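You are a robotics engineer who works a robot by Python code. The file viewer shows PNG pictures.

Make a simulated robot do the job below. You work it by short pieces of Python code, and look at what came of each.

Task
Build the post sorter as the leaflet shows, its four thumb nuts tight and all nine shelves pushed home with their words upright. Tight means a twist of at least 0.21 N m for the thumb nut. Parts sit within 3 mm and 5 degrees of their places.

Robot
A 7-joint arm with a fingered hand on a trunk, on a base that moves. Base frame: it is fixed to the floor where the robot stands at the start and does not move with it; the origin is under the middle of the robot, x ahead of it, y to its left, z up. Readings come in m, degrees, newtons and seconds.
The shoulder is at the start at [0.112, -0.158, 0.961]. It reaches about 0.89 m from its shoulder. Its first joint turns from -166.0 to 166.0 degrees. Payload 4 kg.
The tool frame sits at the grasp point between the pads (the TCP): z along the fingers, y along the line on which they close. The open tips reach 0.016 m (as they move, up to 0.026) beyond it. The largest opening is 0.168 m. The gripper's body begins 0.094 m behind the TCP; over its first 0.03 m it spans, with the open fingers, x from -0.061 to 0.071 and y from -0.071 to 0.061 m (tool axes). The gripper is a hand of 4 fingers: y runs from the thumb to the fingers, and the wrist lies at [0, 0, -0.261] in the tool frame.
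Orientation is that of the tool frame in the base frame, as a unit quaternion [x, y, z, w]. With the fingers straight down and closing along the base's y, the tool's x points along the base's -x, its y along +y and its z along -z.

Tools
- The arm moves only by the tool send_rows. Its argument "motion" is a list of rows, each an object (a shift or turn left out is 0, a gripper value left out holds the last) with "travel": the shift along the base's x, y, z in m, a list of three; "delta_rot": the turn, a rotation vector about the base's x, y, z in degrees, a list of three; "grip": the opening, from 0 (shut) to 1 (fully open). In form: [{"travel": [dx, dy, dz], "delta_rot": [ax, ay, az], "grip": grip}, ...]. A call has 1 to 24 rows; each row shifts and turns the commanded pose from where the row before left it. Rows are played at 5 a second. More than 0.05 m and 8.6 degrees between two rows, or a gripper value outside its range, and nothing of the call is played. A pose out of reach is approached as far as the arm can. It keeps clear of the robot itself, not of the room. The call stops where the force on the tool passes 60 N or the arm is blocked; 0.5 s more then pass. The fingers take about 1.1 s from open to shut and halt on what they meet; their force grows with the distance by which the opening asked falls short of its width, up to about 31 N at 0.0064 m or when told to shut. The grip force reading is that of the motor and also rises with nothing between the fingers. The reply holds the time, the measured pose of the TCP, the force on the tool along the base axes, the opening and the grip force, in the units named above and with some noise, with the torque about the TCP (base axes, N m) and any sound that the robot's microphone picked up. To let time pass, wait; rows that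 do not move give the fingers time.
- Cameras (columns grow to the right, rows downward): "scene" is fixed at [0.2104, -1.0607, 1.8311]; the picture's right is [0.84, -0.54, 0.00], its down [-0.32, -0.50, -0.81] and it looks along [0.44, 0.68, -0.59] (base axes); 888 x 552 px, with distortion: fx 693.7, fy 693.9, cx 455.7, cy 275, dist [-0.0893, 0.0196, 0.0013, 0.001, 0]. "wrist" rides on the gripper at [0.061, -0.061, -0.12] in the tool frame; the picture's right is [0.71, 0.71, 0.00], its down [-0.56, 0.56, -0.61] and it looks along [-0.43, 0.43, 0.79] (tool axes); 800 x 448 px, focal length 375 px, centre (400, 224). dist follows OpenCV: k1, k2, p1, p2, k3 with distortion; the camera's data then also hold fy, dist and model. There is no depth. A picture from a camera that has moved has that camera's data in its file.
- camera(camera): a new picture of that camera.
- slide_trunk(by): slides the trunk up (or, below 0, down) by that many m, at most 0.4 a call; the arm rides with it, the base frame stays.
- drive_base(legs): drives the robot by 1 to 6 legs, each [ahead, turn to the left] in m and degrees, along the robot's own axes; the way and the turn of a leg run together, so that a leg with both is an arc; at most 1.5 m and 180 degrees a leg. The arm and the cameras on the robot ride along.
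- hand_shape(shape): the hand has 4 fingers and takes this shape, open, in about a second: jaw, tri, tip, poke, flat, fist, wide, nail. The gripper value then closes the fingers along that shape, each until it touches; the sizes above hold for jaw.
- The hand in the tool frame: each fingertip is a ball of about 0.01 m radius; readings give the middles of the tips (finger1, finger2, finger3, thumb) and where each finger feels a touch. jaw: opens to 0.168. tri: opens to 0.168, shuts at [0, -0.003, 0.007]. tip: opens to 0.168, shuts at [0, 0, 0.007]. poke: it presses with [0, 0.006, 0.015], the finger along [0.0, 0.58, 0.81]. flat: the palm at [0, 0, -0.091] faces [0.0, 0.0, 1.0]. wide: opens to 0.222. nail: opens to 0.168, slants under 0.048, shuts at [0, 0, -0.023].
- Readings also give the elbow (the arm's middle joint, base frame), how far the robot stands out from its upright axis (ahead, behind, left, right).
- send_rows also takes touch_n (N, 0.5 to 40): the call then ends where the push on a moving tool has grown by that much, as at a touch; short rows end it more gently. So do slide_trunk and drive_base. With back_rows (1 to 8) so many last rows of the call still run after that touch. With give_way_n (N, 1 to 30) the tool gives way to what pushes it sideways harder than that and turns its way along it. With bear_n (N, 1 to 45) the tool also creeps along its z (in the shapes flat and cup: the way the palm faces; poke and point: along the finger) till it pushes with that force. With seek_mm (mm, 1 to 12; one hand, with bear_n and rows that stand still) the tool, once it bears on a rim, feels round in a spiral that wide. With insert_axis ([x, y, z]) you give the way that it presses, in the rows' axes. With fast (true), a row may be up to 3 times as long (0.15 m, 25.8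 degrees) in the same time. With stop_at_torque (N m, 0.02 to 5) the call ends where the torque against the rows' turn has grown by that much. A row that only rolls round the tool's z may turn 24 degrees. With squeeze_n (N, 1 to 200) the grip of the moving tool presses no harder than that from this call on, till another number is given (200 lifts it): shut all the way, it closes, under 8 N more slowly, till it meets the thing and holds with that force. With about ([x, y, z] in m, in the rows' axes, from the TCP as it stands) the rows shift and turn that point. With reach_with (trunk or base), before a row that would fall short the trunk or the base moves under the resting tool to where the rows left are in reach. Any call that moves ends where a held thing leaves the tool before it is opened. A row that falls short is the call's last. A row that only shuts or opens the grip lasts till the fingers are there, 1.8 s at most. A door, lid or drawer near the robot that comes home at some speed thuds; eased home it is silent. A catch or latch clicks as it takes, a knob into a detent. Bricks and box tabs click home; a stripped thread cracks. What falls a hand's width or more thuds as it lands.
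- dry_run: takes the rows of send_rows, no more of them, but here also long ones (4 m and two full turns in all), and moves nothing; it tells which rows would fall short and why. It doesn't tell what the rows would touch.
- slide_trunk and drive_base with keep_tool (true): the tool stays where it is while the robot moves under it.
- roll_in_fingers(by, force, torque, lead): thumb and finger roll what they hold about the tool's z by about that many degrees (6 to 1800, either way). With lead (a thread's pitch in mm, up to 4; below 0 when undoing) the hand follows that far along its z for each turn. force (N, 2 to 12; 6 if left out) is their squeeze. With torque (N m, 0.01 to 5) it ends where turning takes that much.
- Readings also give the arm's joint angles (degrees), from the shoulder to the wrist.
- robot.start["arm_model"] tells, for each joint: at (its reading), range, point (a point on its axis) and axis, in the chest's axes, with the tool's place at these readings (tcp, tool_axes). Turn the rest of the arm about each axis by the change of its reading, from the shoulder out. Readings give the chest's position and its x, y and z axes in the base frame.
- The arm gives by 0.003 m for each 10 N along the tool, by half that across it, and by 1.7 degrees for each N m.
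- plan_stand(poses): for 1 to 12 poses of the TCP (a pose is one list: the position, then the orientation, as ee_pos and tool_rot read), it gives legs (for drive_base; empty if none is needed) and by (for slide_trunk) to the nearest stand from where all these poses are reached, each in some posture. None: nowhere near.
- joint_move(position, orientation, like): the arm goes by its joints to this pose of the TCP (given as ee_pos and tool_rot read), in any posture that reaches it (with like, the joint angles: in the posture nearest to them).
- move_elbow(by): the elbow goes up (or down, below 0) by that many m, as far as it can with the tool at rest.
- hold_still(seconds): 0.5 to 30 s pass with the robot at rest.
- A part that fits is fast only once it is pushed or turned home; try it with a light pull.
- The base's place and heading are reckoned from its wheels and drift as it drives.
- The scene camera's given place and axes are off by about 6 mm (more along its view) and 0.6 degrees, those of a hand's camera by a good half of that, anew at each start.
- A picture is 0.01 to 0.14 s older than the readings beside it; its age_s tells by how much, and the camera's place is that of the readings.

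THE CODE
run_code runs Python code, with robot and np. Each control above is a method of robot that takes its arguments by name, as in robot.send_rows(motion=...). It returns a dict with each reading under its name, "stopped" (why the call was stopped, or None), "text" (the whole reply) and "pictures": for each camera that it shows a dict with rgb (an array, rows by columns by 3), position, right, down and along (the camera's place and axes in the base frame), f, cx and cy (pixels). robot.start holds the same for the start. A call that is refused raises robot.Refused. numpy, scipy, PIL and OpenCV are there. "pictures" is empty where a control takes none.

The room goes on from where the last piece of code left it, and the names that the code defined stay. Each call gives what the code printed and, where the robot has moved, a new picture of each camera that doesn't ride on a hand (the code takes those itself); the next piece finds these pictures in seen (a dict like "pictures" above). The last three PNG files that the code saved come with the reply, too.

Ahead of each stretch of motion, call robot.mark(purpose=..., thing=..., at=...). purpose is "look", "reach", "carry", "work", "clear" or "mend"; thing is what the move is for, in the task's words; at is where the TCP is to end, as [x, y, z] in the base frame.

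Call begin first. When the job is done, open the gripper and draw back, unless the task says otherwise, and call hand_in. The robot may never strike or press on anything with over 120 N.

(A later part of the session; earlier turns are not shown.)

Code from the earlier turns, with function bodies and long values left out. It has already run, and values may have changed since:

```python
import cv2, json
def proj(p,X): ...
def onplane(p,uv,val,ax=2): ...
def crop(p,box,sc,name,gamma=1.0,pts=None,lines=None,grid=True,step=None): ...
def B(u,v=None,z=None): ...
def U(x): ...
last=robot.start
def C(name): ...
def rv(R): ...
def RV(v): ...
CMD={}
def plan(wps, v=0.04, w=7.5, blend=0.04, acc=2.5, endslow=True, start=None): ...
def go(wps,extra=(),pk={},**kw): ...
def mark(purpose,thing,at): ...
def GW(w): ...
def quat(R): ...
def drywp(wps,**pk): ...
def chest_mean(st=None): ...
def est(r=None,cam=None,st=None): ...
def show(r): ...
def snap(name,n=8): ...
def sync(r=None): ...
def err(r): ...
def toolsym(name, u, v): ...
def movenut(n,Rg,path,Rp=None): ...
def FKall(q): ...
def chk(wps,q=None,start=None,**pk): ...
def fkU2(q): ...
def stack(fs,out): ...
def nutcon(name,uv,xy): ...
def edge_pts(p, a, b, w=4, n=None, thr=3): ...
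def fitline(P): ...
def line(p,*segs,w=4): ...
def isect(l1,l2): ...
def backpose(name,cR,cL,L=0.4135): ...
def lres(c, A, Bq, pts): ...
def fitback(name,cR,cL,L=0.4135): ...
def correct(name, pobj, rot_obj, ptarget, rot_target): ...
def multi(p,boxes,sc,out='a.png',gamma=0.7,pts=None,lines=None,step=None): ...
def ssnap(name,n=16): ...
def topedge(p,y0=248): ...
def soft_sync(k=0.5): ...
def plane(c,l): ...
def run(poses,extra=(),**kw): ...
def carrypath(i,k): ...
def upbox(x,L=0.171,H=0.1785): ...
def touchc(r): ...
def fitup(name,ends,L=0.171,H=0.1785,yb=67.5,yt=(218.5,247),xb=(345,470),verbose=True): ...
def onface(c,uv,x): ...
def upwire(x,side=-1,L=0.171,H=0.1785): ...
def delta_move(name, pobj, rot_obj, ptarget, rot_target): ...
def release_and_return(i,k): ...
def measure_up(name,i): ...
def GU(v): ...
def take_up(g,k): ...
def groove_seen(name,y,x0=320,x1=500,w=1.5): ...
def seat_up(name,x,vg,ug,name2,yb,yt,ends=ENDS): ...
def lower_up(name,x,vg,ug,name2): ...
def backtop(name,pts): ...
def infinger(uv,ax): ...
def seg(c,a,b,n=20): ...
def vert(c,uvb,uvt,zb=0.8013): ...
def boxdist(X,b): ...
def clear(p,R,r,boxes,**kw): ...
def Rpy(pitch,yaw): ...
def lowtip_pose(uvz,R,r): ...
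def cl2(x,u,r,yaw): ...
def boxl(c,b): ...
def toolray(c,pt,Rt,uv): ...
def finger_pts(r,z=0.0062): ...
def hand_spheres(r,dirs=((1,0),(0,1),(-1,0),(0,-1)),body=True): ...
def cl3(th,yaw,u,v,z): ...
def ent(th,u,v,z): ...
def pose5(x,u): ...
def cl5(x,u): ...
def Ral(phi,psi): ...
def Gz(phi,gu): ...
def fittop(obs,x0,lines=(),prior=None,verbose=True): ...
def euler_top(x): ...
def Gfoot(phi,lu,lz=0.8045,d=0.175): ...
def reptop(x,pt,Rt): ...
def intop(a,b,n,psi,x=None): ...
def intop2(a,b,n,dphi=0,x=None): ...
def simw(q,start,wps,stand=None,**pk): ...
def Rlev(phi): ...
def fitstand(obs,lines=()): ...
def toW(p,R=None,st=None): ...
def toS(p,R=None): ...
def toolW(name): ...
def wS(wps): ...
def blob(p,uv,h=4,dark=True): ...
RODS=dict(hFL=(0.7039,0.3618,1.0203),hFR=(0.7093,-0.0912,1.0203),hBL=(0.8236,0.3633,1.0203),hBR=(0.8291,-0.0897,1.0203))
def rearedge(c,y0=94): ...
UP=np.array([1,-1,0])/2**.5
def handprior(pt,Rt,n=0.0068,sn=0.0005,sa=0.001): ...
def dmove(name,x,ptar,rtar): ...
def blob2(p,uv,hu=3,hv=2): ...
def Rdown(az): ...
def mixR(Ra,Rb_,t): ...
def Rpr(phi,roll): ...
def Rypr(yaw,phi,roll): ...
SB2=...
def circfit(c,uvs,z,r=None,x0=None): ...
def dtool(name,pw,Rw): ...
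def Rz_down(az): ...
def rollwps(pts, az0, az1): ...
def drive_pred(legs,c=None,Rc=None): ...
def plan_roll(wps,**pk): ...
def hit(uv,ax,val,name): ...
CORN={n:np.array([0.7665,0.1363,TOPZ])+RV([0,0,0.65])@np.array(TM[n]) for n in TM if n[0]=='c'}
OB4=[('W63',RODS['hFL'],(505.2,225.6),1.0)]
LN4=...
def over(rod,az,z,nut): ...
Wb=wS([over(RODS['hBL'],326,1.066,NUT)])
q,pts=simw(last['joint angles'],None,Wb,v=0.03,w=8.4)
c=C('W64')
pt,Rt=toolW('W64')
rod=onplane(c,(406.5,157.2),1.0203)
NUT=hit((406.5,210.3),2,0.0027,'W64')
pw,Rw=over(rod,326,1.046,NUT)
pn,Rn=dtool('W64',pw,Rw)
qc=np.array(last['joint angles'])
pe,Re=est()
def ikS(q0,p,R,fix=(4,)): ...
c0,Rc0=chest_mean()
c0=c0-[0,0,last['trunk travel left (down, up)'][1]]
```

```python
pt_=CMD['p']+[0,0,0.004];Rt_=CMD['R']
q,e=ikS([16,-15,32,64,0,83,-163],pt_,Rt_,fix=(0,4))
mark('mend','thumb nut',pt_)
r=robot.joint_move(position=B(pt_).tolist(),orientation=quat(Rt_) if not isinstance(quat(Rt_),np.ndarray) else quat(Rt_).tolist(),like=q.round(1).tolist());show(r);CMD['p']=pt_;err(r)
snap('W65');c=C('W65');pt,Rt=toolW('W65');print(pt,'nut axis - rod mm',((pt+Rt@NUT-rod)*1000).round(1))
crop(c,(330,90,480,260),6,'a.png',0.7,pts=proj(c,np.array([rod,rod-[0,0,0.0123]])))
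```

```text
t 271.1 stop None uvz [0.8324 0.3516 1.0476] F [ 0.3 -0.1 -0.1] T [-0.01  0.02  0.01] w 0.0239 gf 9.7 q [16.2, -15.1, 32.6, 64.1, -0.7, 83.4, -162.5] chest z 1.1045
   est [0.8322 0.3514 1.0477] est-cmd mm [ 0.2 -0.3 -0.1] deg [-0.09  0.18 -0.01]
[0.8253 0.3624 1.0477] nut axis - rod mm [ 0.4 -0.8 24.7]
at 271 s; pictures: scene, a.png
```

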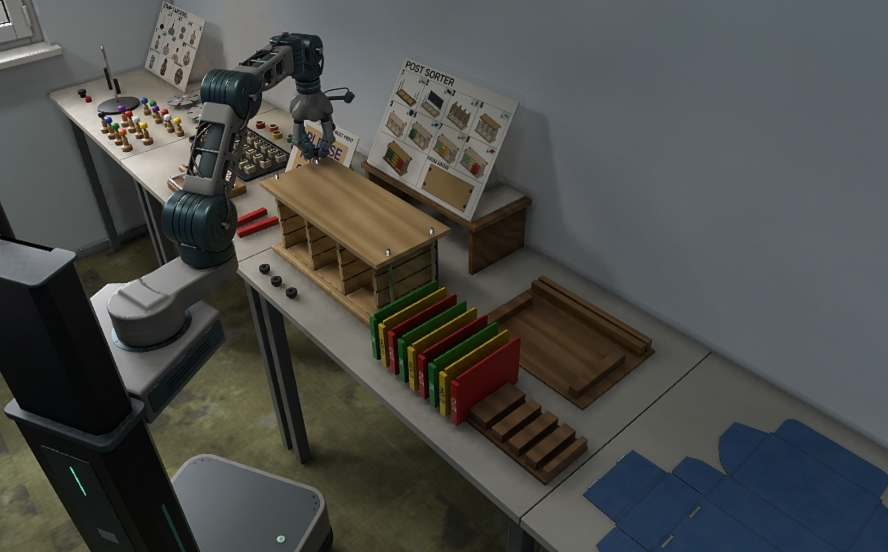

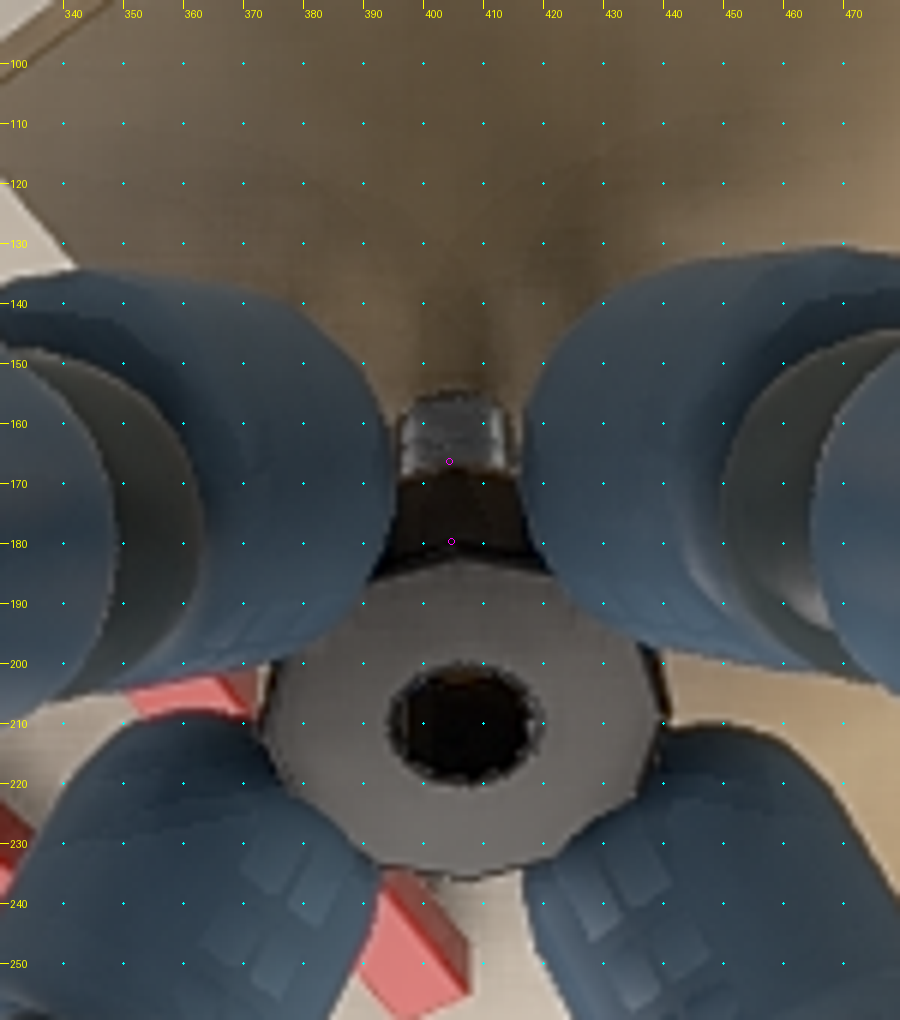

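```python
p0=CMD['p']+[-0.0003,0.0006,0];R0=CMD['R'].copy()
mark('carry','thumb nut',p0+[0,0,-0.01])
r=run([(p0+[0,0,-z],R0,0.0) for z in np.r_[0.002,0.004,np.arange(0.0055,0.021,0.0015)]],touch_n=2.5)
pe,Re=toW(*est());print('nut axis - rod mm',((pe+Re@NUT-rod)*1000).round(1),r['fingertips'],r.get('touch'))
snap('W66');c=C('W66')
crop(c,(330,90,480,260),6,'a.png',0.6)
```

```text
t 272.7 stop stopped in row 6: the force on the tool changed by as much as was asked; the commanded pose now lies on the row's line, as far along as the tool got uvz [0.8315 0.3529 1.0417] F [ 0.8 -1.1 -0.5] T [0.01 0.02 0.  ] w 0.0243 gf 10.5 q [16.3, -15.5, 32.6, 65.1, 0.1, 82.3, -163.0] chest z 1.1044
   est [0.8318 0.3525 1.0427] est-cmd mm [0.1 0.2 0. ] deg [-0.15  0.16 -0.01]
   >> ['touch: [[0.0141, 0.0, 0.0055], [0.0, 0.0156, 0.0059], [-0.0129, -0.0001, 0.0051], [0.0001, -0.0119, 0.0069]]', "joints allow a turn about the tool's z of: [360.0, -10.0]"]
nut axis - rod mm [ 0.1  0.5 19.7] [[0.0206, 0.0003, 0.0065], [-0.0002, 0.0218, 0.0063], [-0.0205, 0.0003, 0.006], [0.001, -0.0189, 0.0059]] [[0.0141, 0.0, 0.0055], [0.0, 0.0156, 0.0059], [-0.0129, -0.0001, 0.0051], [0.0001, -0.0119, 0.0069]]
at 273 s; pictures: scene, a.png
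```

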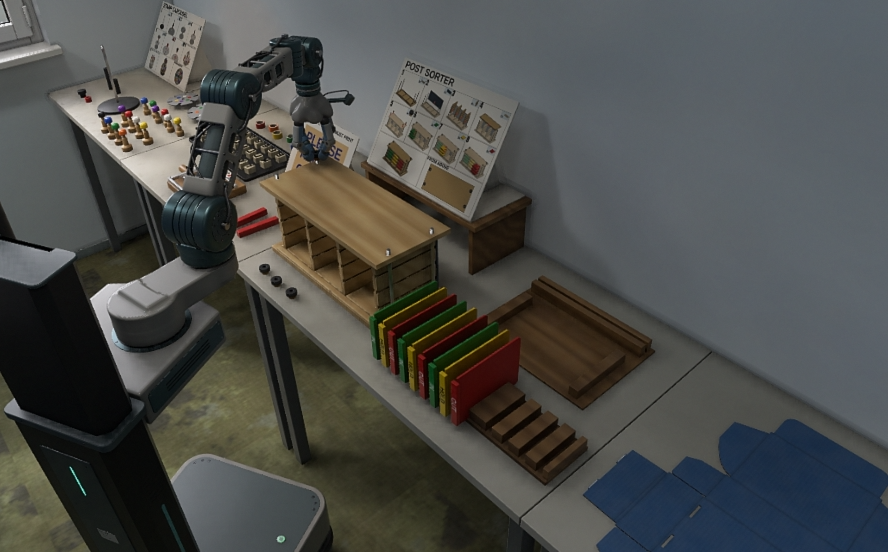

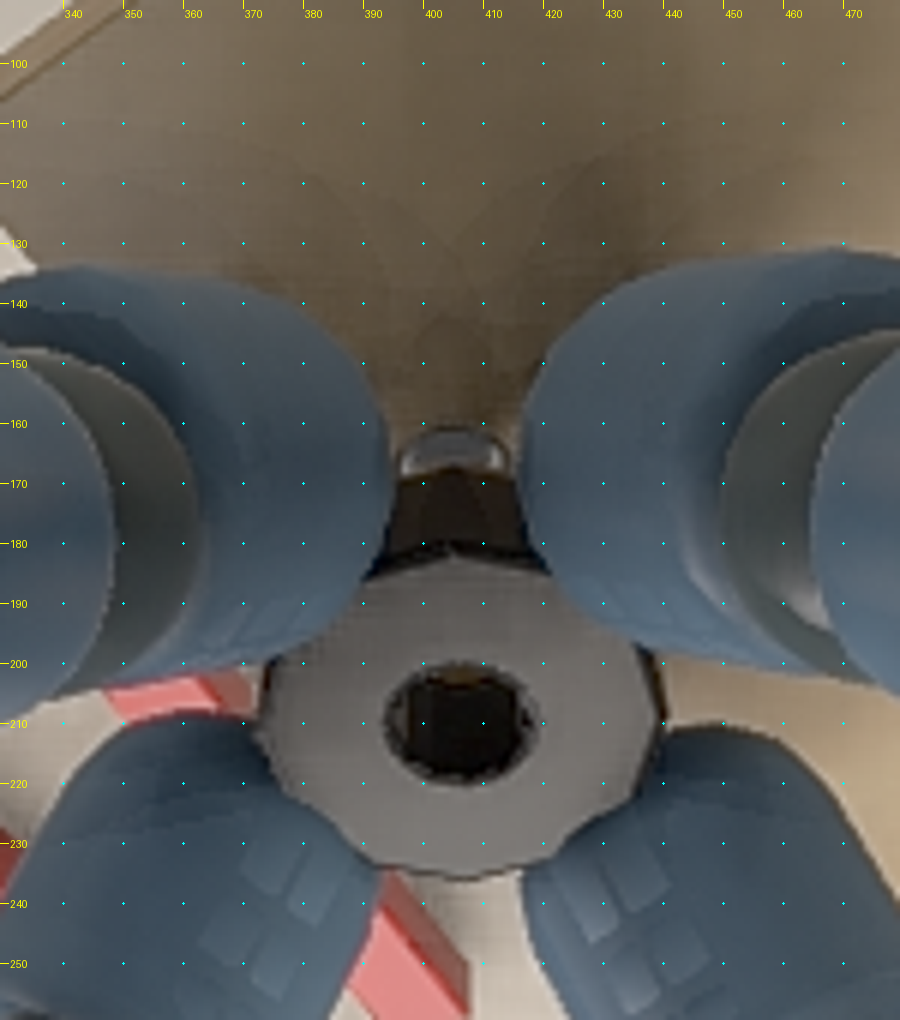

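```python
def turn(deg,step=24,ecc=None,extra=(),**kw):
    n=int(np.ceil(abs(deg)/step-1e-9));z=CMD['R'][:,2];p_before,R_before=est();q7=last['joint angles'][6]
    rows=[{'delta_rot':B(z*deg/n).tolist()} for k in range(n)]+list(extra)
    if ecc is not None: kw['about']=B(CMD['R']@np.array([ecc[0],ecc[1],0])).tolist()
    r=robot.send_rows(motion=rows,**kw);show(r)
    pe,Re=est();done=deg if not r['stopped'] else r['joint angles'][6]-q7
    Rn=RV(z*done)@CMD['R']
    if ecc is not None: CMD['p']=CMD['p']+(CMD['R']-Rn)@np.array([ecc[0],ecc[1],0])
    CMD['R']=Rn
    if 'bear_n' in kw: CMD['p']=np.r_[CMD['p'][:2],pe[2]]
    for e in extra:
        if 'grip' in e: CMD['g']=e['grip']
    err(r)
    tx=[l for l in r['text'].split('\n') if l.split(':')[0] not in('clock','ee_pos','tool_rot','contact_force','torque','gripper_width','grip_force','shape','fingertips','joint angles','elbow','trunk travel left (down, up)','robot x, y, heading','stands out','chest position','chest axes')]
    print('   >>',tx);print('   turned',round(r['joint angles'][6]-q7,1),'dz mm',round((pe[2]-p_before[2])*1000,2));return r
mark('work','thumb nut',CMD['p']+[0,0,-0.012])
r=turn(320,step=20,ecc=NUT,bear_n=3,stop_at_torque=0.12)
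pe,Re=toW(*est());print('nut axis - rod mm',((pe+Re@NUT-rod)*1000).round(1),r['fingertips'])
snap('W67');c=C('W67')
crop(c,(330,90,480,260),6,'a.png',0.6)
```

```text
t 276.5 stop None uvz [0.8314 0.3536 1.0344] F [ 1.7 -1.2  2.9] T [-0.02 -0.03  0.01] w 0.0243 gf 10.4 q [-17.0, 29.5, 35.6, 61.7, -0.8, 82.4, 146.7] chest z 1.1045
   est [0.8316 0.3535 1.0352] est-cmd mm [ 0.3 -0.2  0. ] deg [ 0.07 -0.11 -0.62]
   >> ['touch: [[0.0139, -0.0001, 0.0066], [-0.0001, 0.0158, 0.0059], [-0.0123, 0.0, 0.0058], [0.0002, -0.012, 0.0064]]', "joints allow a turn about the tool's z of: [80.0, -330.0]"]
   turned 309.7 dz mm -7.43
nut axis - rod mm [ 0.3  0.1 12.2] [[0.0209, -0.0004, 0.0059], [-0.0002, 0.0218, 0.0063], [-0.0205, 0.0003, 0.006], [0.001, -0.0189, 0.0059]]
at 276 s; pictures: scene, a.png
```

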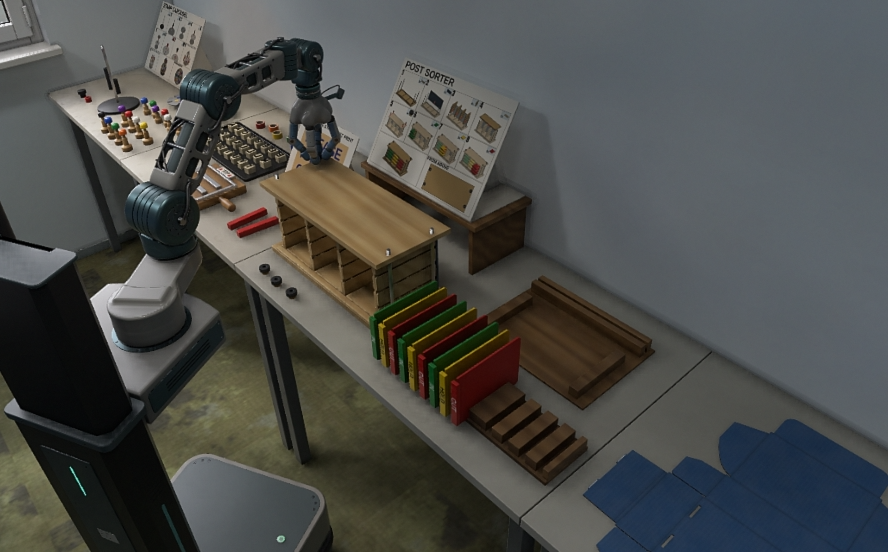

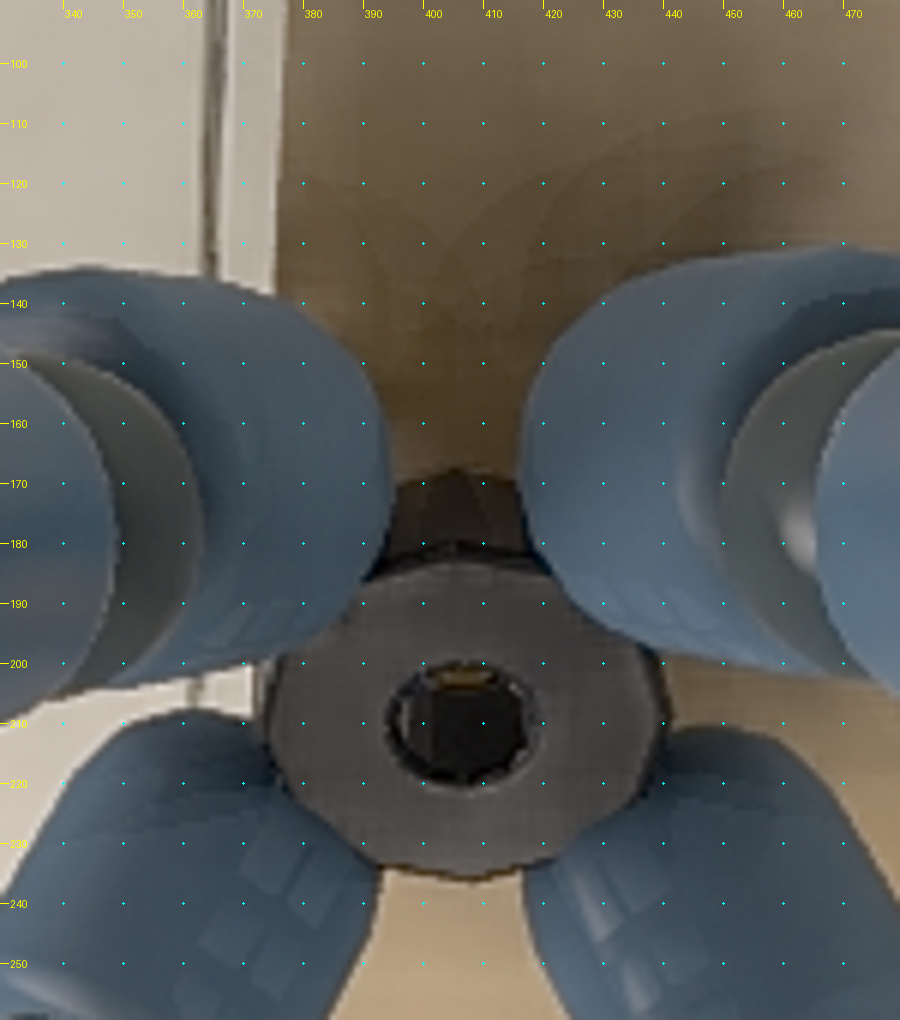

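```python
def regrip(deg,shift=(0,0,0),open_w=0.038,sq=12):
    n=int(np.ceil(abs(deg)/24-1e-9));z=CMD['R'][:,2];shift=np.array(shift,float)
    rows=[{'grip':GW(open_w)}]
    if np.linalg.norm(shift)>1e-5:
        d0=np.sign(deg)*8.0;rows.append({'travel':B(shift).tolist(),'delta_rot':B(z*d0).tolist()});rest=deg-d0;n=int(np.ceil(abs(rest)/24-1e-9))
    else: rest=deg
    rows+=[{'delta_rot':B(z*rest/n).tolist()} for k in range(n)]+[{'grip':0.0}]
    r=robot.send_rows(motion=rows,squeeze_n=sq);show(r)
    CMD['p']=CMD['p']+shift;CMD['R']=RV(z*deg)@CMD['R'];CMD['g']=0.0;err(r)
    t=np.array([x for x in r.get('touch',[]) if x is not None]);print('   touch',t.round(4).tolist());return r
sh=CMD['R']@np.array([NUT[0],NUT[1],0])+[0,0,0.0009]
r=regrip(-320,sh)
def eccent(r):
    t=r['touch'];return np.array([(t[0][0]+t[2][0])/2,(t[1][1]+t[3][1])/2])
print(eccent(r))
snap('W68');c=C('W68');crop(c,(330,90,480,260),6,'a.png',0.6)
```

```text
t 282.1 stop None uvz [0.8305 0.3517 1.034 ] F [ 2.1 -0.1  0.4] T [-0.03 -0.06  0.01] w 0.0228 gf 12.0 q [19.5, -19.7, 32.9, 66.2, -0.7, 80.8, -161.3] chest z 1.1044
   est [0.8304 0.352  1.0346] est-cmd mm [ 0.8 -0.4 -1.6] deg [0.01 0.06 0.09]
   touch [[0.0149, 0.0011, 0.0075], [0.0005, 0.0144, 0.0071], [-0.0127, -0.0003, 0.0058], [0.0012, -0.0144, 0.0079]]
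[0.0011 0.    ]
at 282 s; pictures: scene, a.png
```

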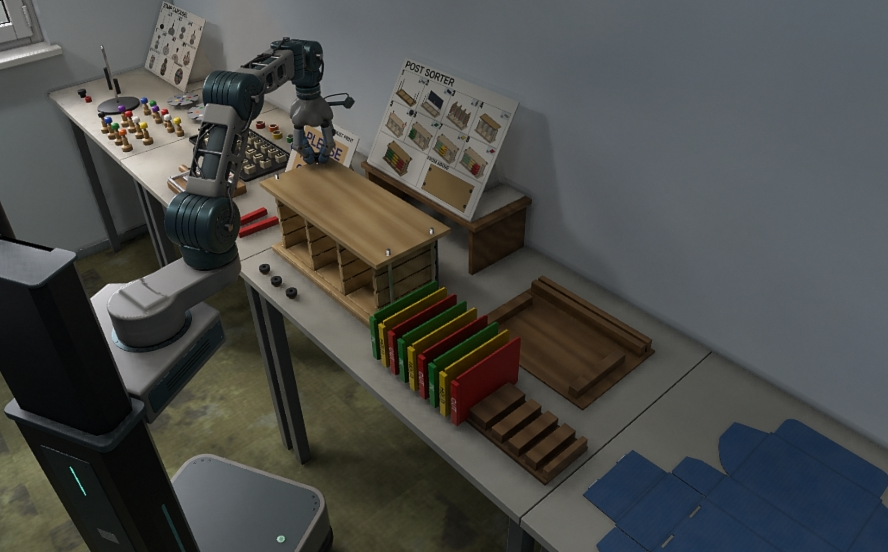

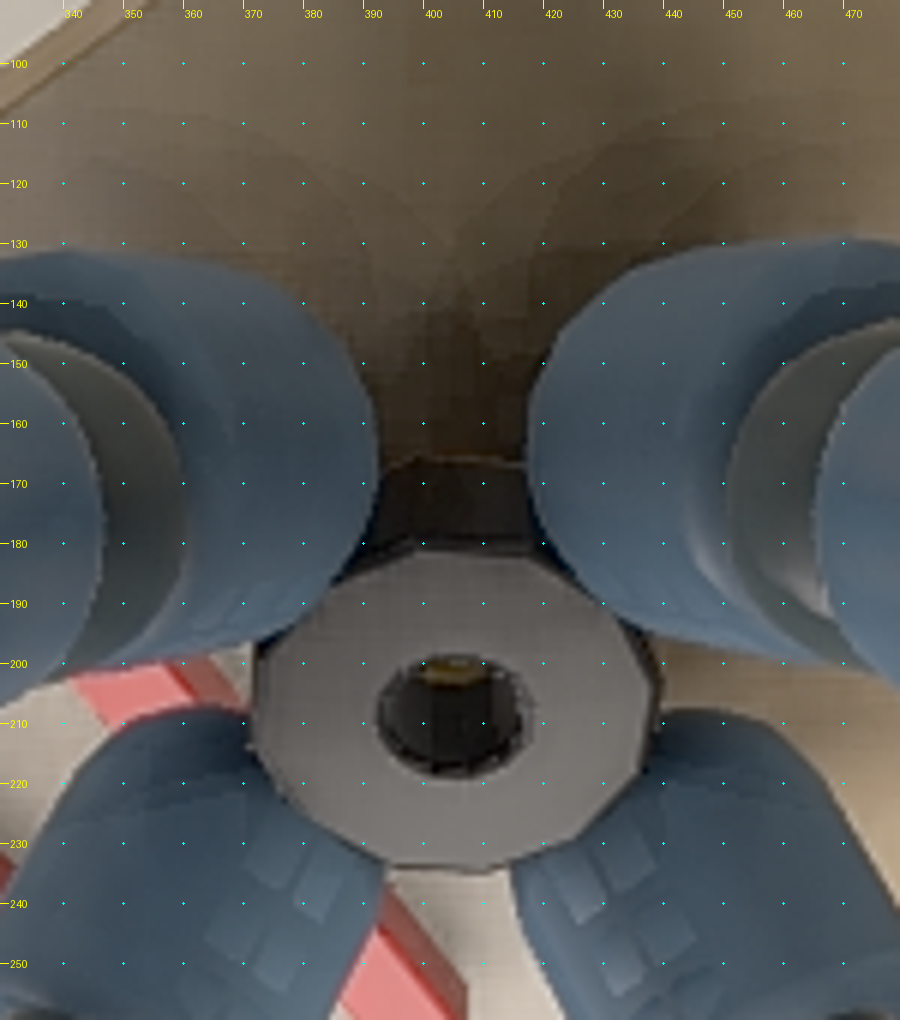

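```python
r=turn(330,step=22,ecc=(0.0005,0.0003),bear_n=3,stop_at_torque=0.12)
snap('W69');c=C('W69');crop(c,(330,90,480,260),6,'a.png',0.6)
```

```text
t 285.6 stop None uvz [0.83   0.3512 1.0317] F [ 3.9 -0.5  4. ] T [ 0.04 -0.08  0.01] w 0.0218 gf 11.9 q [-15.9, 28.0, 34.8, 63.5, -0.5, 81.5, 156.3] chest z 1.1045
   est [0.8301 0.352  1.0324] est-cmd mm [ 0.7 -0.4  0. ] deg [ 0.06 -0.02 -0.06]
   >> ['touch: [[0.0142, 0.0009, 0.007], [-0.001, 0.0145, 0.0063], [-0.0131, -0.001, 0.0065], [0.0007, -0.0135, 0.0071]]', "joints allow a turn about the tool's z of: [70.0, -340.0]"]
   turned 317.6 dz mm -2.11
at 286 s; pictures: scene, a.png
```

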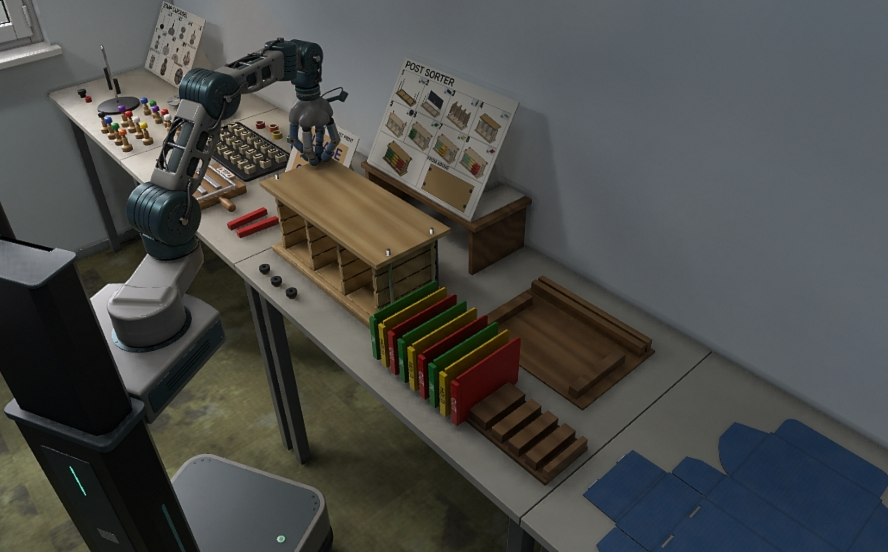

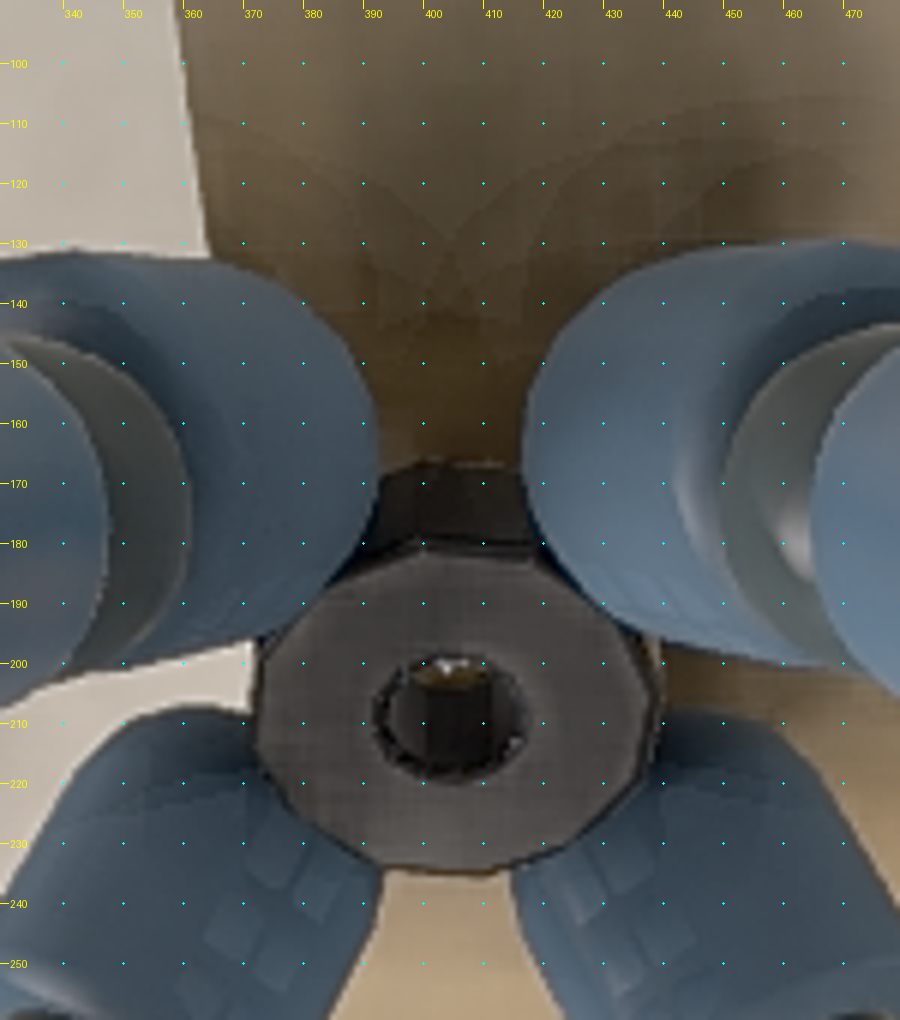

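```python
r=regrip(-330,(0.0009,0,0.0008))
e=eccent(r);print(e)
r=turn(330,step=22,ecc=(0.0003,0.0003),bear_n=3,stop_at_torque=0.12)
snap('W70');c=C('W70');crop(c,(330,90,480,260),6,'a.png',0.6)
```

```text
t 291.3 stop None uvz [0.8311 0.352  1.031 ] F [ 1.5 -0.3  0.5] T [-0.01 -0.01  0.01] w 0.0246 gf 12.2 q [21.0, -21.9, 33.5, 65.8, 0.0, 80.6, -161.2] chest z 1.1044
   est [0.8309 0.3522 1.0315] est-cmd mm [ 0.6 -0.2 -1.8] deg [-0.12  0.04 -0.09]
   touch [[0.0133, 0.0014, 0.0064], [-0.0014, 0.0141, 0.0054], [-0.012, -0.0009, 0.0062], [0.0007, -0.0136, 0.0054]]
[0.0006 0.0003]
t 294.8 stop None uvz [0.8304 0.352  1.0297] F [ 3.2 -1.4  2.4] T [-0.01 -0.08  0.01] w 0.0221 gf 12.1 q [-14.9, 27.1, 34.3, 64.8, -2.0, 80.5, 157.9] chest z 1.1045
   est [0.8305 0.3522 1.0301] est-cmd mm [ 0.5 -0.3  0. ] deg [ 0.36 -0.16 -0.24]
   >> ['touch: [[0.0143, 0.0006, 0.0067], [-0.0003, 0.0141, 0.0063], [-0.0132, -0.0008, 0.0063], [0.0008, -0.0131, 0.0062]]', "joints allow a turn about the tool's z of: [70.0, -340.0]"]
   turned 319.1 dz mm -1.42
at 295 s; pictures: scene, a.png
```

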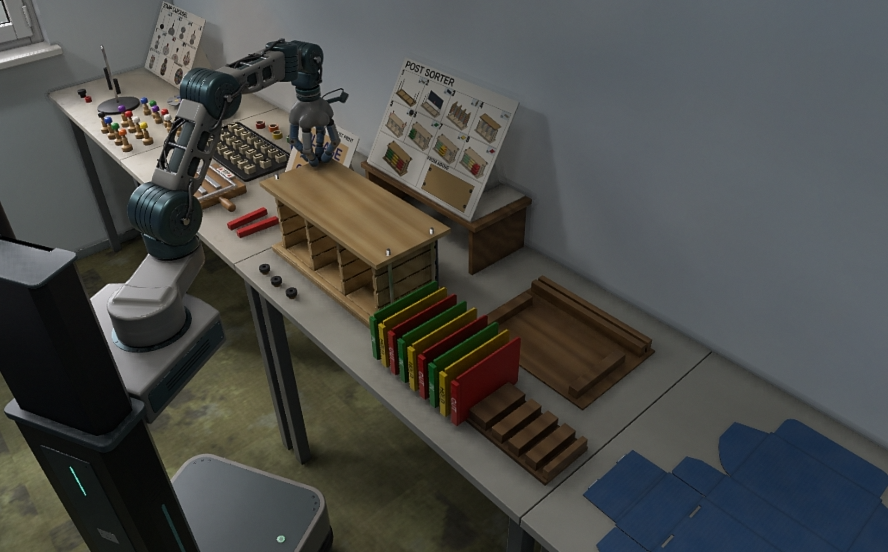

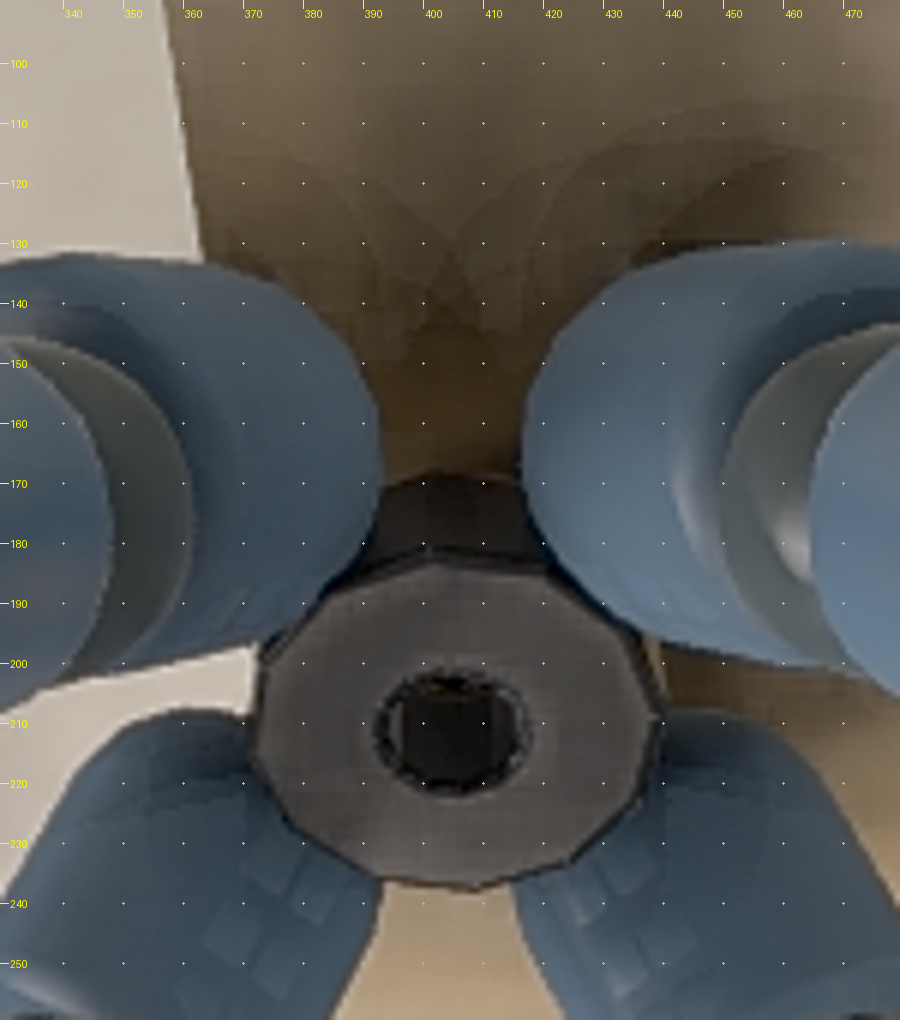

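```python
def nutz(name,uv,ecc=(0.0003,0.0005)):
    # height of the nut's top, taking its axis as known in the tool frame
    o,d=toolray(C(name),*toolW(name),uv);u=np.array([1,-1,0])/2**.5
    t=((np.r_[ecc,0]-o)@u)/(d@u);P=o+d*t;pt,Rt=toolW(name);return round(P[2],4),round((pt+Rt@P)[2],4)
for n,uv,e in [('W62',(407.2,210.3),(0.0003,0.0016)),('W67',(406.5,210.5),(0.0008,0.0019)),('W68',(405.3,209),(0.0011,0)),('W69',(404.8,209.3),(0.0005,0.0005)),('W70',(405,211.7),(0.0005,0.0005))]: print(n,nutz(n,uv,e))
```

```text
W62 (np.float64(0.0015), np.float64(0.8215))
W67 (np.float64(0.0011), np.float64(1.0341))
W68 (np.float64(0.0), np.float64(1.0347))
W69 (np.float64(0.0009), np.float64(1.0317))
W70 (np.float64(-0.0007), np.float64(1.031))
at 295 s; pictures: none, as the robot has not moved
```

```python
r=regrip(-330,(0.0006,-0.0002,0.0014),sq=9)
r=turn(330,step=22,ecc=(0.0003,0.0003),bear_n=2.5,stop_at_torque=0.1)
snap('W71');c=C('W71');crop(c,(330,90,480,260),6,'a.png',0.6)
```

```text
t 300.2 stop None uvz [0.829  0.351  1.0301] F [ 0.7 -1.   0.7] T [0.   0.01 0.05] w 0.0242 gf 6.7 q [22.3, -23.7, 33.7, 65.7, 0.3, 80.7, -161.1] chest z 1.1044
   est [0.8291 0.3512 1.0304] est-cmd mm [-1.5 -1.1 -1.1] deg [-0.19  0.19  0.05]
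   touch [[0.0139, 0.0006, 0.0073], [-0.0008, 0.0109, 0.0064], [-0.0138, -0.0005, 0.0064], [0.0005, -0.0146, 0.0066]]
t 303.8 stop None uvz [0.8294 0.3498 1.0268] F [ 2.1 -0.1  2.9] T [-0.04 -0.05  0.02] w 0.0258 gf 9.0 q [-14.6, 26.4, 33.9, 65.9, -0.3, 79.8, 156.9] chest z 1.1045
   est [0.8296 0.3505 1.0274] est-cmd mm [-0.8 -1.9  0. ] deg [ 0.08 -0.25 -0.56]
   >> ['touch: [[0.0139, 0.0006, 0.0072], [-0.0015, 0.0119, 0.0061], [-0.0136, -0.0008, 0.0057], [0.0012, -0.015, 0.0055]]', "joints allow a turn about the tool's z of: [70.0, -340.0]"]
   turned 318.0 dz mm -2.95
at 304 s; pictures: scene, a.png
```

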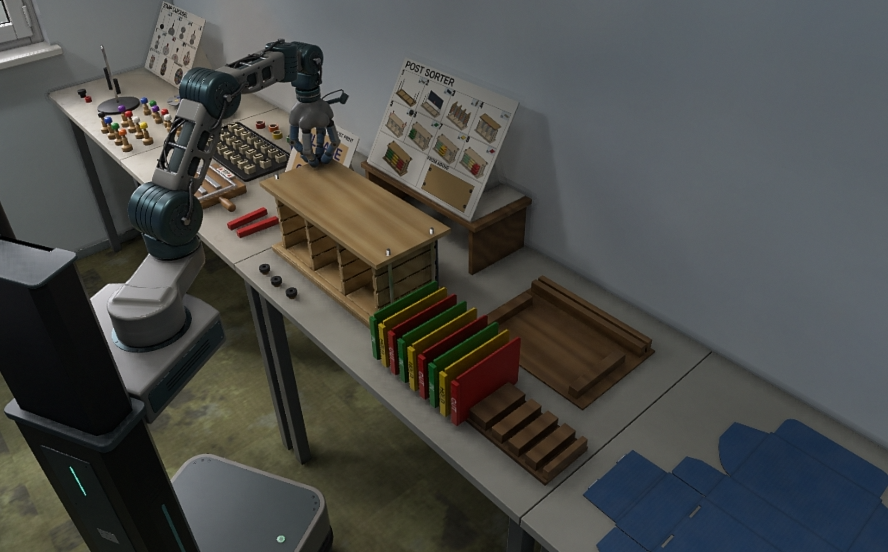

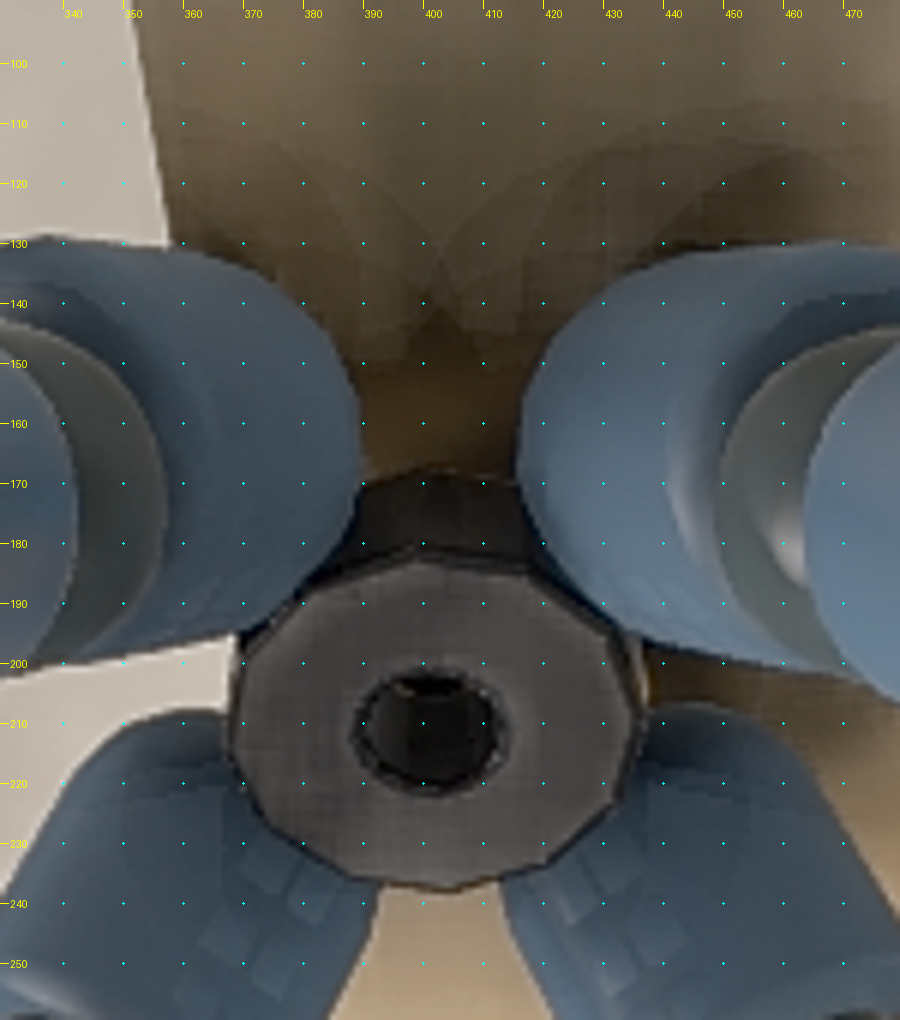

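```python
r=regrip(-330,(0.0004,0.0008,0.0018),sq=13)
r=turn(330,step=15,ecc=(0.0003,0.0),bear_n=2.5,stop_at_torque=0.1)
snap('W72');c=C('W72');crop(c,(330,90,480,260),6,'a.png',0.6)
```

```text
t 309.2 stop None uvz [0.8292 0.3512 1.0313] F [-0.4 -0.1 -0.5] T [ 0.    0.   -0.01] w 0.0233 gf 9.5 q [22.1, -23.4, 33.9, 65.5, -0.4, 80.7, -160.5] chest z 1.1044
   est [0.8293 0.352  1.0305] est-cmd mm [-1.5 -1.1  1.3] deg [-0.1   0.18 -0.04]
   touch [[0.0139, 0.0007, 0.0075], [-0.0013, 0.0135, 0.0069], [-0.0129, -0.0014, 0.0056], [0.0009, -0.0138, 0.0071]]
t 314.2 stop stopped in row 22: the torque grew by the amount asked; the commanded pose is now the measured one uvz [0.8295 0.351  1.0283] F [ 1.1 -1.5  0.2] T [-0.04 -0.    0.  ] w 0.0248 gf 13.0 q [-13.0, 24.1, 33.5, 66.6, 0.3, 79.7, 140.2] chest z 1.1044
   est [0.8294 0.3509 1.028 ] est-cmd mm [-1.2 -2.1  0. ] deg [  0.01  -0.11 -13.09]
   >> ['touch: [[0.0143, -0.0006, 0.0071], [-0.0002, 0.013, 0.0056], [-0.0126, -0.0004, 0.0063], [0.0008, -0.0143, 0.0066]]', "joints allow a turn about the tool's z of: [30.0, -320.0]", 'stopped in row 22: the torque grew by the amount asked; the commanded pose is now the measured one']
   turned 300.7 dz mm -2.55
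at 314 s; pictures: scene, a.png
```

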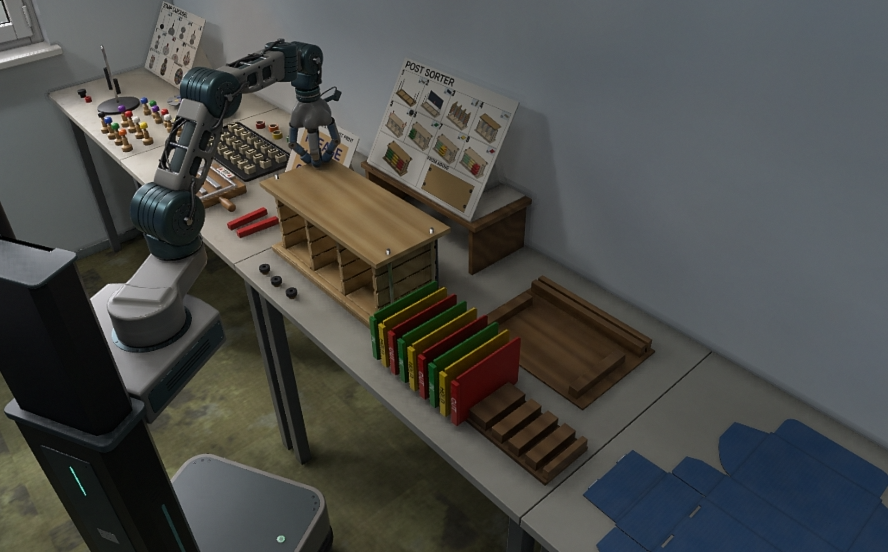

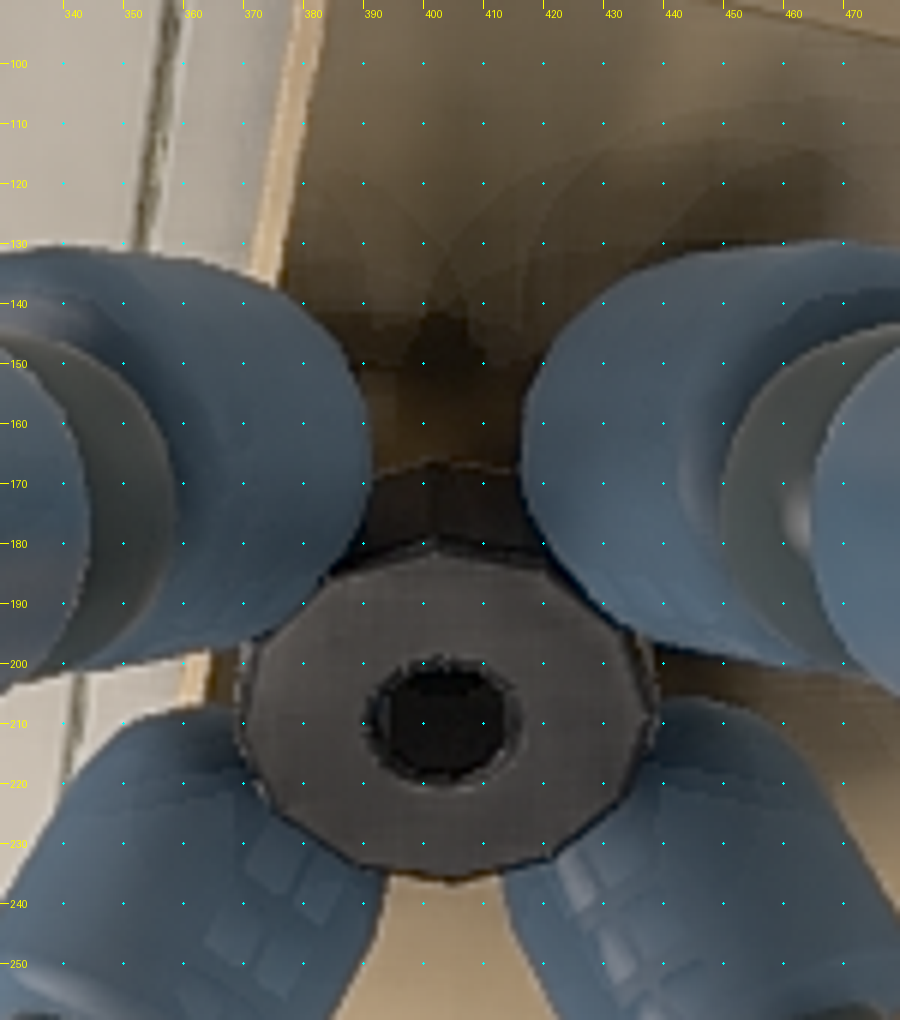

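```python
sync()
r=turn(10,step=2.5,extra=[{},{}],stop_at_torque=0.3,squeeze_n=16)
```

```text
t 316.2 stop None uvz [0.8297 0.3513 1.0283] F [-1.9 -2.5  0.4] T [-0.04 -0.01  0.29] w 0.0246 gf 15.6 q [-13.9, 25.0, 33.9, 65.9, 1.1, 79.9, 149.0] chest z 1.1045
   est [0.8298 0.3516 1.0281] est-cmd mm [0.4 0.6 0.2] deg [-0.14 -0.1   0.36]
   >> ['mean force: [-1.8, -2.19, 0.42]', 'touch: [[0.0145, 0.001, 0.0068], [-0.002, 0.0136, 0.0059], [-0.0121, -0.001, 0.0064], [0.0002, -0.015, 0.0059]]', "joints allow a turn about the tool's z of: [20.0, -330.0]"]
   turned 8.8 dz mm 0.19
at 316 s; pictures: scene
```

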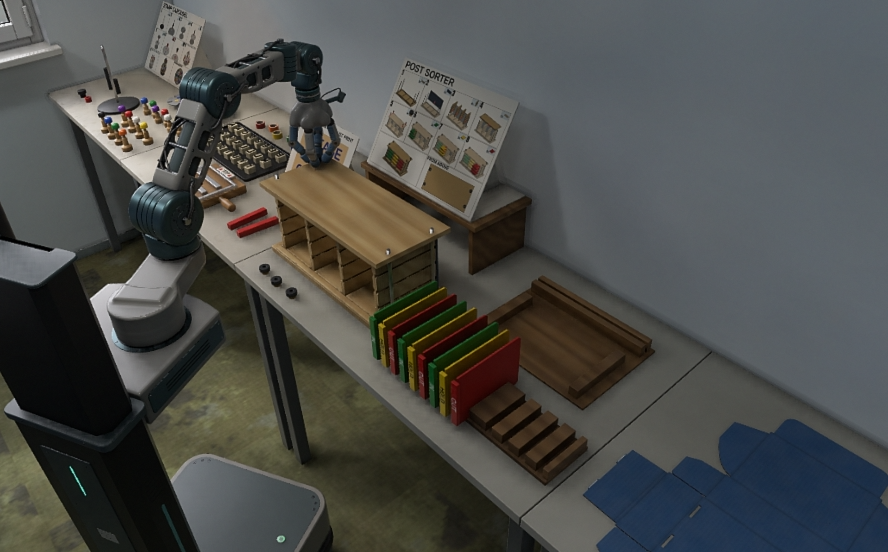

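```python
def meanT(n=10):
    rs=[robot.camera(camera='wrist') for i in range(n)];return np.mean([U(r['torque']) for r in rs],0).round(3),np.mean([U(r['contact_force']) for r in rs],0).round(2)
print(meanT())
NS=dict(a=np.array([0.598,0.3024,0.8203]),b=np.array([0.5948,0.236,0.8203]),c=np.array([0.598,0.1695,0.8203]))
def cam_az(R): d=R@UP;return np.degrees(np.arctan2(d[1],d[0]))
print(cam_az(toW(CMD['p'],CMD['R'])[1]))
def azpath(pts,azs,grips=None):
    return wS([(p,Rdown(a),None if grips is None else grips[i]) for i,(p,a) in enumerate(zip(pts,azs))])
def clrpath(wps,r=0.03,lim=10,**pk):
    for p,R,g in plan(wps,**pk): 
        pw,Rw=toW(p,R);cl={k:(float(v[0]),v[1]) for k,v in clear(pw,Rw,r,SB2).items() if v[0]<lim}
        if cl: print('  ',pw.round(3),cl)
n=NS['a']
Wp=azpath([(0.8228,0.363,1.052),(0.72,0.33,1.055),(0.60,0.305,1.045),(0.592,n[1],0.96),(n[0],n[1],0.842)],[12,45,80,90,90])
q,pts=simw(last['joint angles'],None,Wp,v=0.04,w=8.4,blend=0.03);clrpath(Wp,v=0.04,w=8.4,blend=0.03);print(pts.round(3))
drywp(Wp,v=0.04,w=8.4,blend=0.03)
```

```text
Traceback (most recent call last):
  File "code161", line 4, in <module>
    print(meanT())
          ~~~~~^^
  File "code161", line 3, in meanT
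    rs=[robot.camera(camera='wrist') for i in range(n)];return np.mean([U(r['torque']) for r in rs],0).round(3),np.mean([U(r['contact_force']) for r in rs],0).round(2)
                                                                          ~^^^^^^^^^^
KeyError: 'torque'
at 316 s; pictures: none, as the robot has not moved
```

```python
NS=dict(a=np.array([0.598,0.3024,0.8203]),b=np.array([0.5948,0.236,0.8203]),c=np.array([0.598,0.1695,0.8203]))
def cam_az(R): d=R@UP;return np.degrees(np.arctan2(d[1],d[0]))
print(cam_az(toW(CMD['p'],CMD['R'])[1]))
def azpath(pts,azs,grips=None):
    return wS([(p,Rdown(a),None if grips is None else grips[i]) for i,(p,a) in enumerate(zip(pts,azs))])
def clrpath(wps,r=0.03,lim=10,**pk):
    for p,R,g in plan(wps,**pk): 
        pw,Rw=toW(p,R);cl={k:(float(v[0]),v[1]) for k,v in clear(pw,Rw,r,SB2).items() if v[0]<lim}
        if cl: print('  ',pw.round(3),cl)
n=NS['a']
Wp=azpath([(0.8228,0.363,1.05),(0.72,0.33,1.05),(0.60,0.305,1.04),(0.592,n[1],0.96),(n[0],n[1],0.842)],[5,45,80,90,90])
q,pts=simw(last['joint angles'],None,Wp,v=0.04,w=8.4,blend=0.03);clrpath(Wp,v=0.04,w=8.4,blend=0.03);print(pts.round(3))
drywp(Wp,v=0.04,w=8.4,blend=0.03)
```

```text
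2.5080007663132937
rows 17 end [-16.  26.  12. 145.  -0.  23.  64.] err 0.0004  min [-18.  24. -15.  64.  -0.  23.  64.] max [-13.  30.  34. 145.   0.  83. 149.]
   [0.597 0.302 0.854] {'top': (9.7, 'body')}
[[0.262 0.104 0.945]
 [0.381 0.22  1.025]
 [0.381 0.22  1.105]
 [0.467 0.249 1.353]
 [0.577 0.285 1.172]
 [0.604 0.294 1.103]
 [0.604 0.294 1.033]]
every row is in reach
at 316 s; pictures: scene
```

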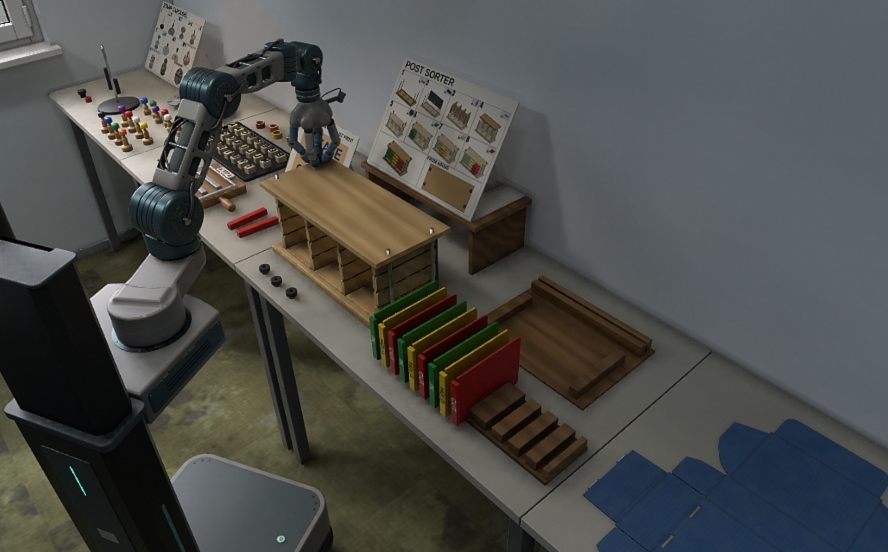

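```python
def reach_nut(n,rod_from,az0,name,dry=True):
    mid=np.array([0.60,n[1]+0.15*(rod_from[1]-n[1]),1.045]);a=np.array([rod_from[0],rod_from[1],1.052])
    pts=[a,(a+mid)/2+[0,0,0.004],mid,(0.590,n[1],0.96),(n[0]-0.002,n[1],0.875),(n[0],n[1],0.841)]
    d=90.6-az0
    return azpath(pts,[az0+0.02*d,az0+0.45*d,az0+0.88*d,90.6,90.6,90.6],[GW(0.044)]*6)
Wp=reach_nut(NS['c'],rod,2.5,'c')
q,pts=simw(last['joint angles'],None,Wp,v=0.04,w=8.4,blend=0.025);clrpath(Wp,v=0.04,w=8.4,blend=0.025)
drywp(Wp+wS([(NS['c']+[0,0,0.002],Rdown(90.6))]),v=0.04,w=8.4,blend=0.025)
```

```text
rows 17 end [-11.  51.  10. 147.  -0.  21.  33.] err 0.0201  min [-15.  24. -25.  64.  -0.  21.  33.] max [ -1.  51.  34. 147.   0.  83. 150.]
   [0.597 0.17  0.854] {'top': (9.9, 'body')}
every row is in reach
at 316 s; pictures: scene
```

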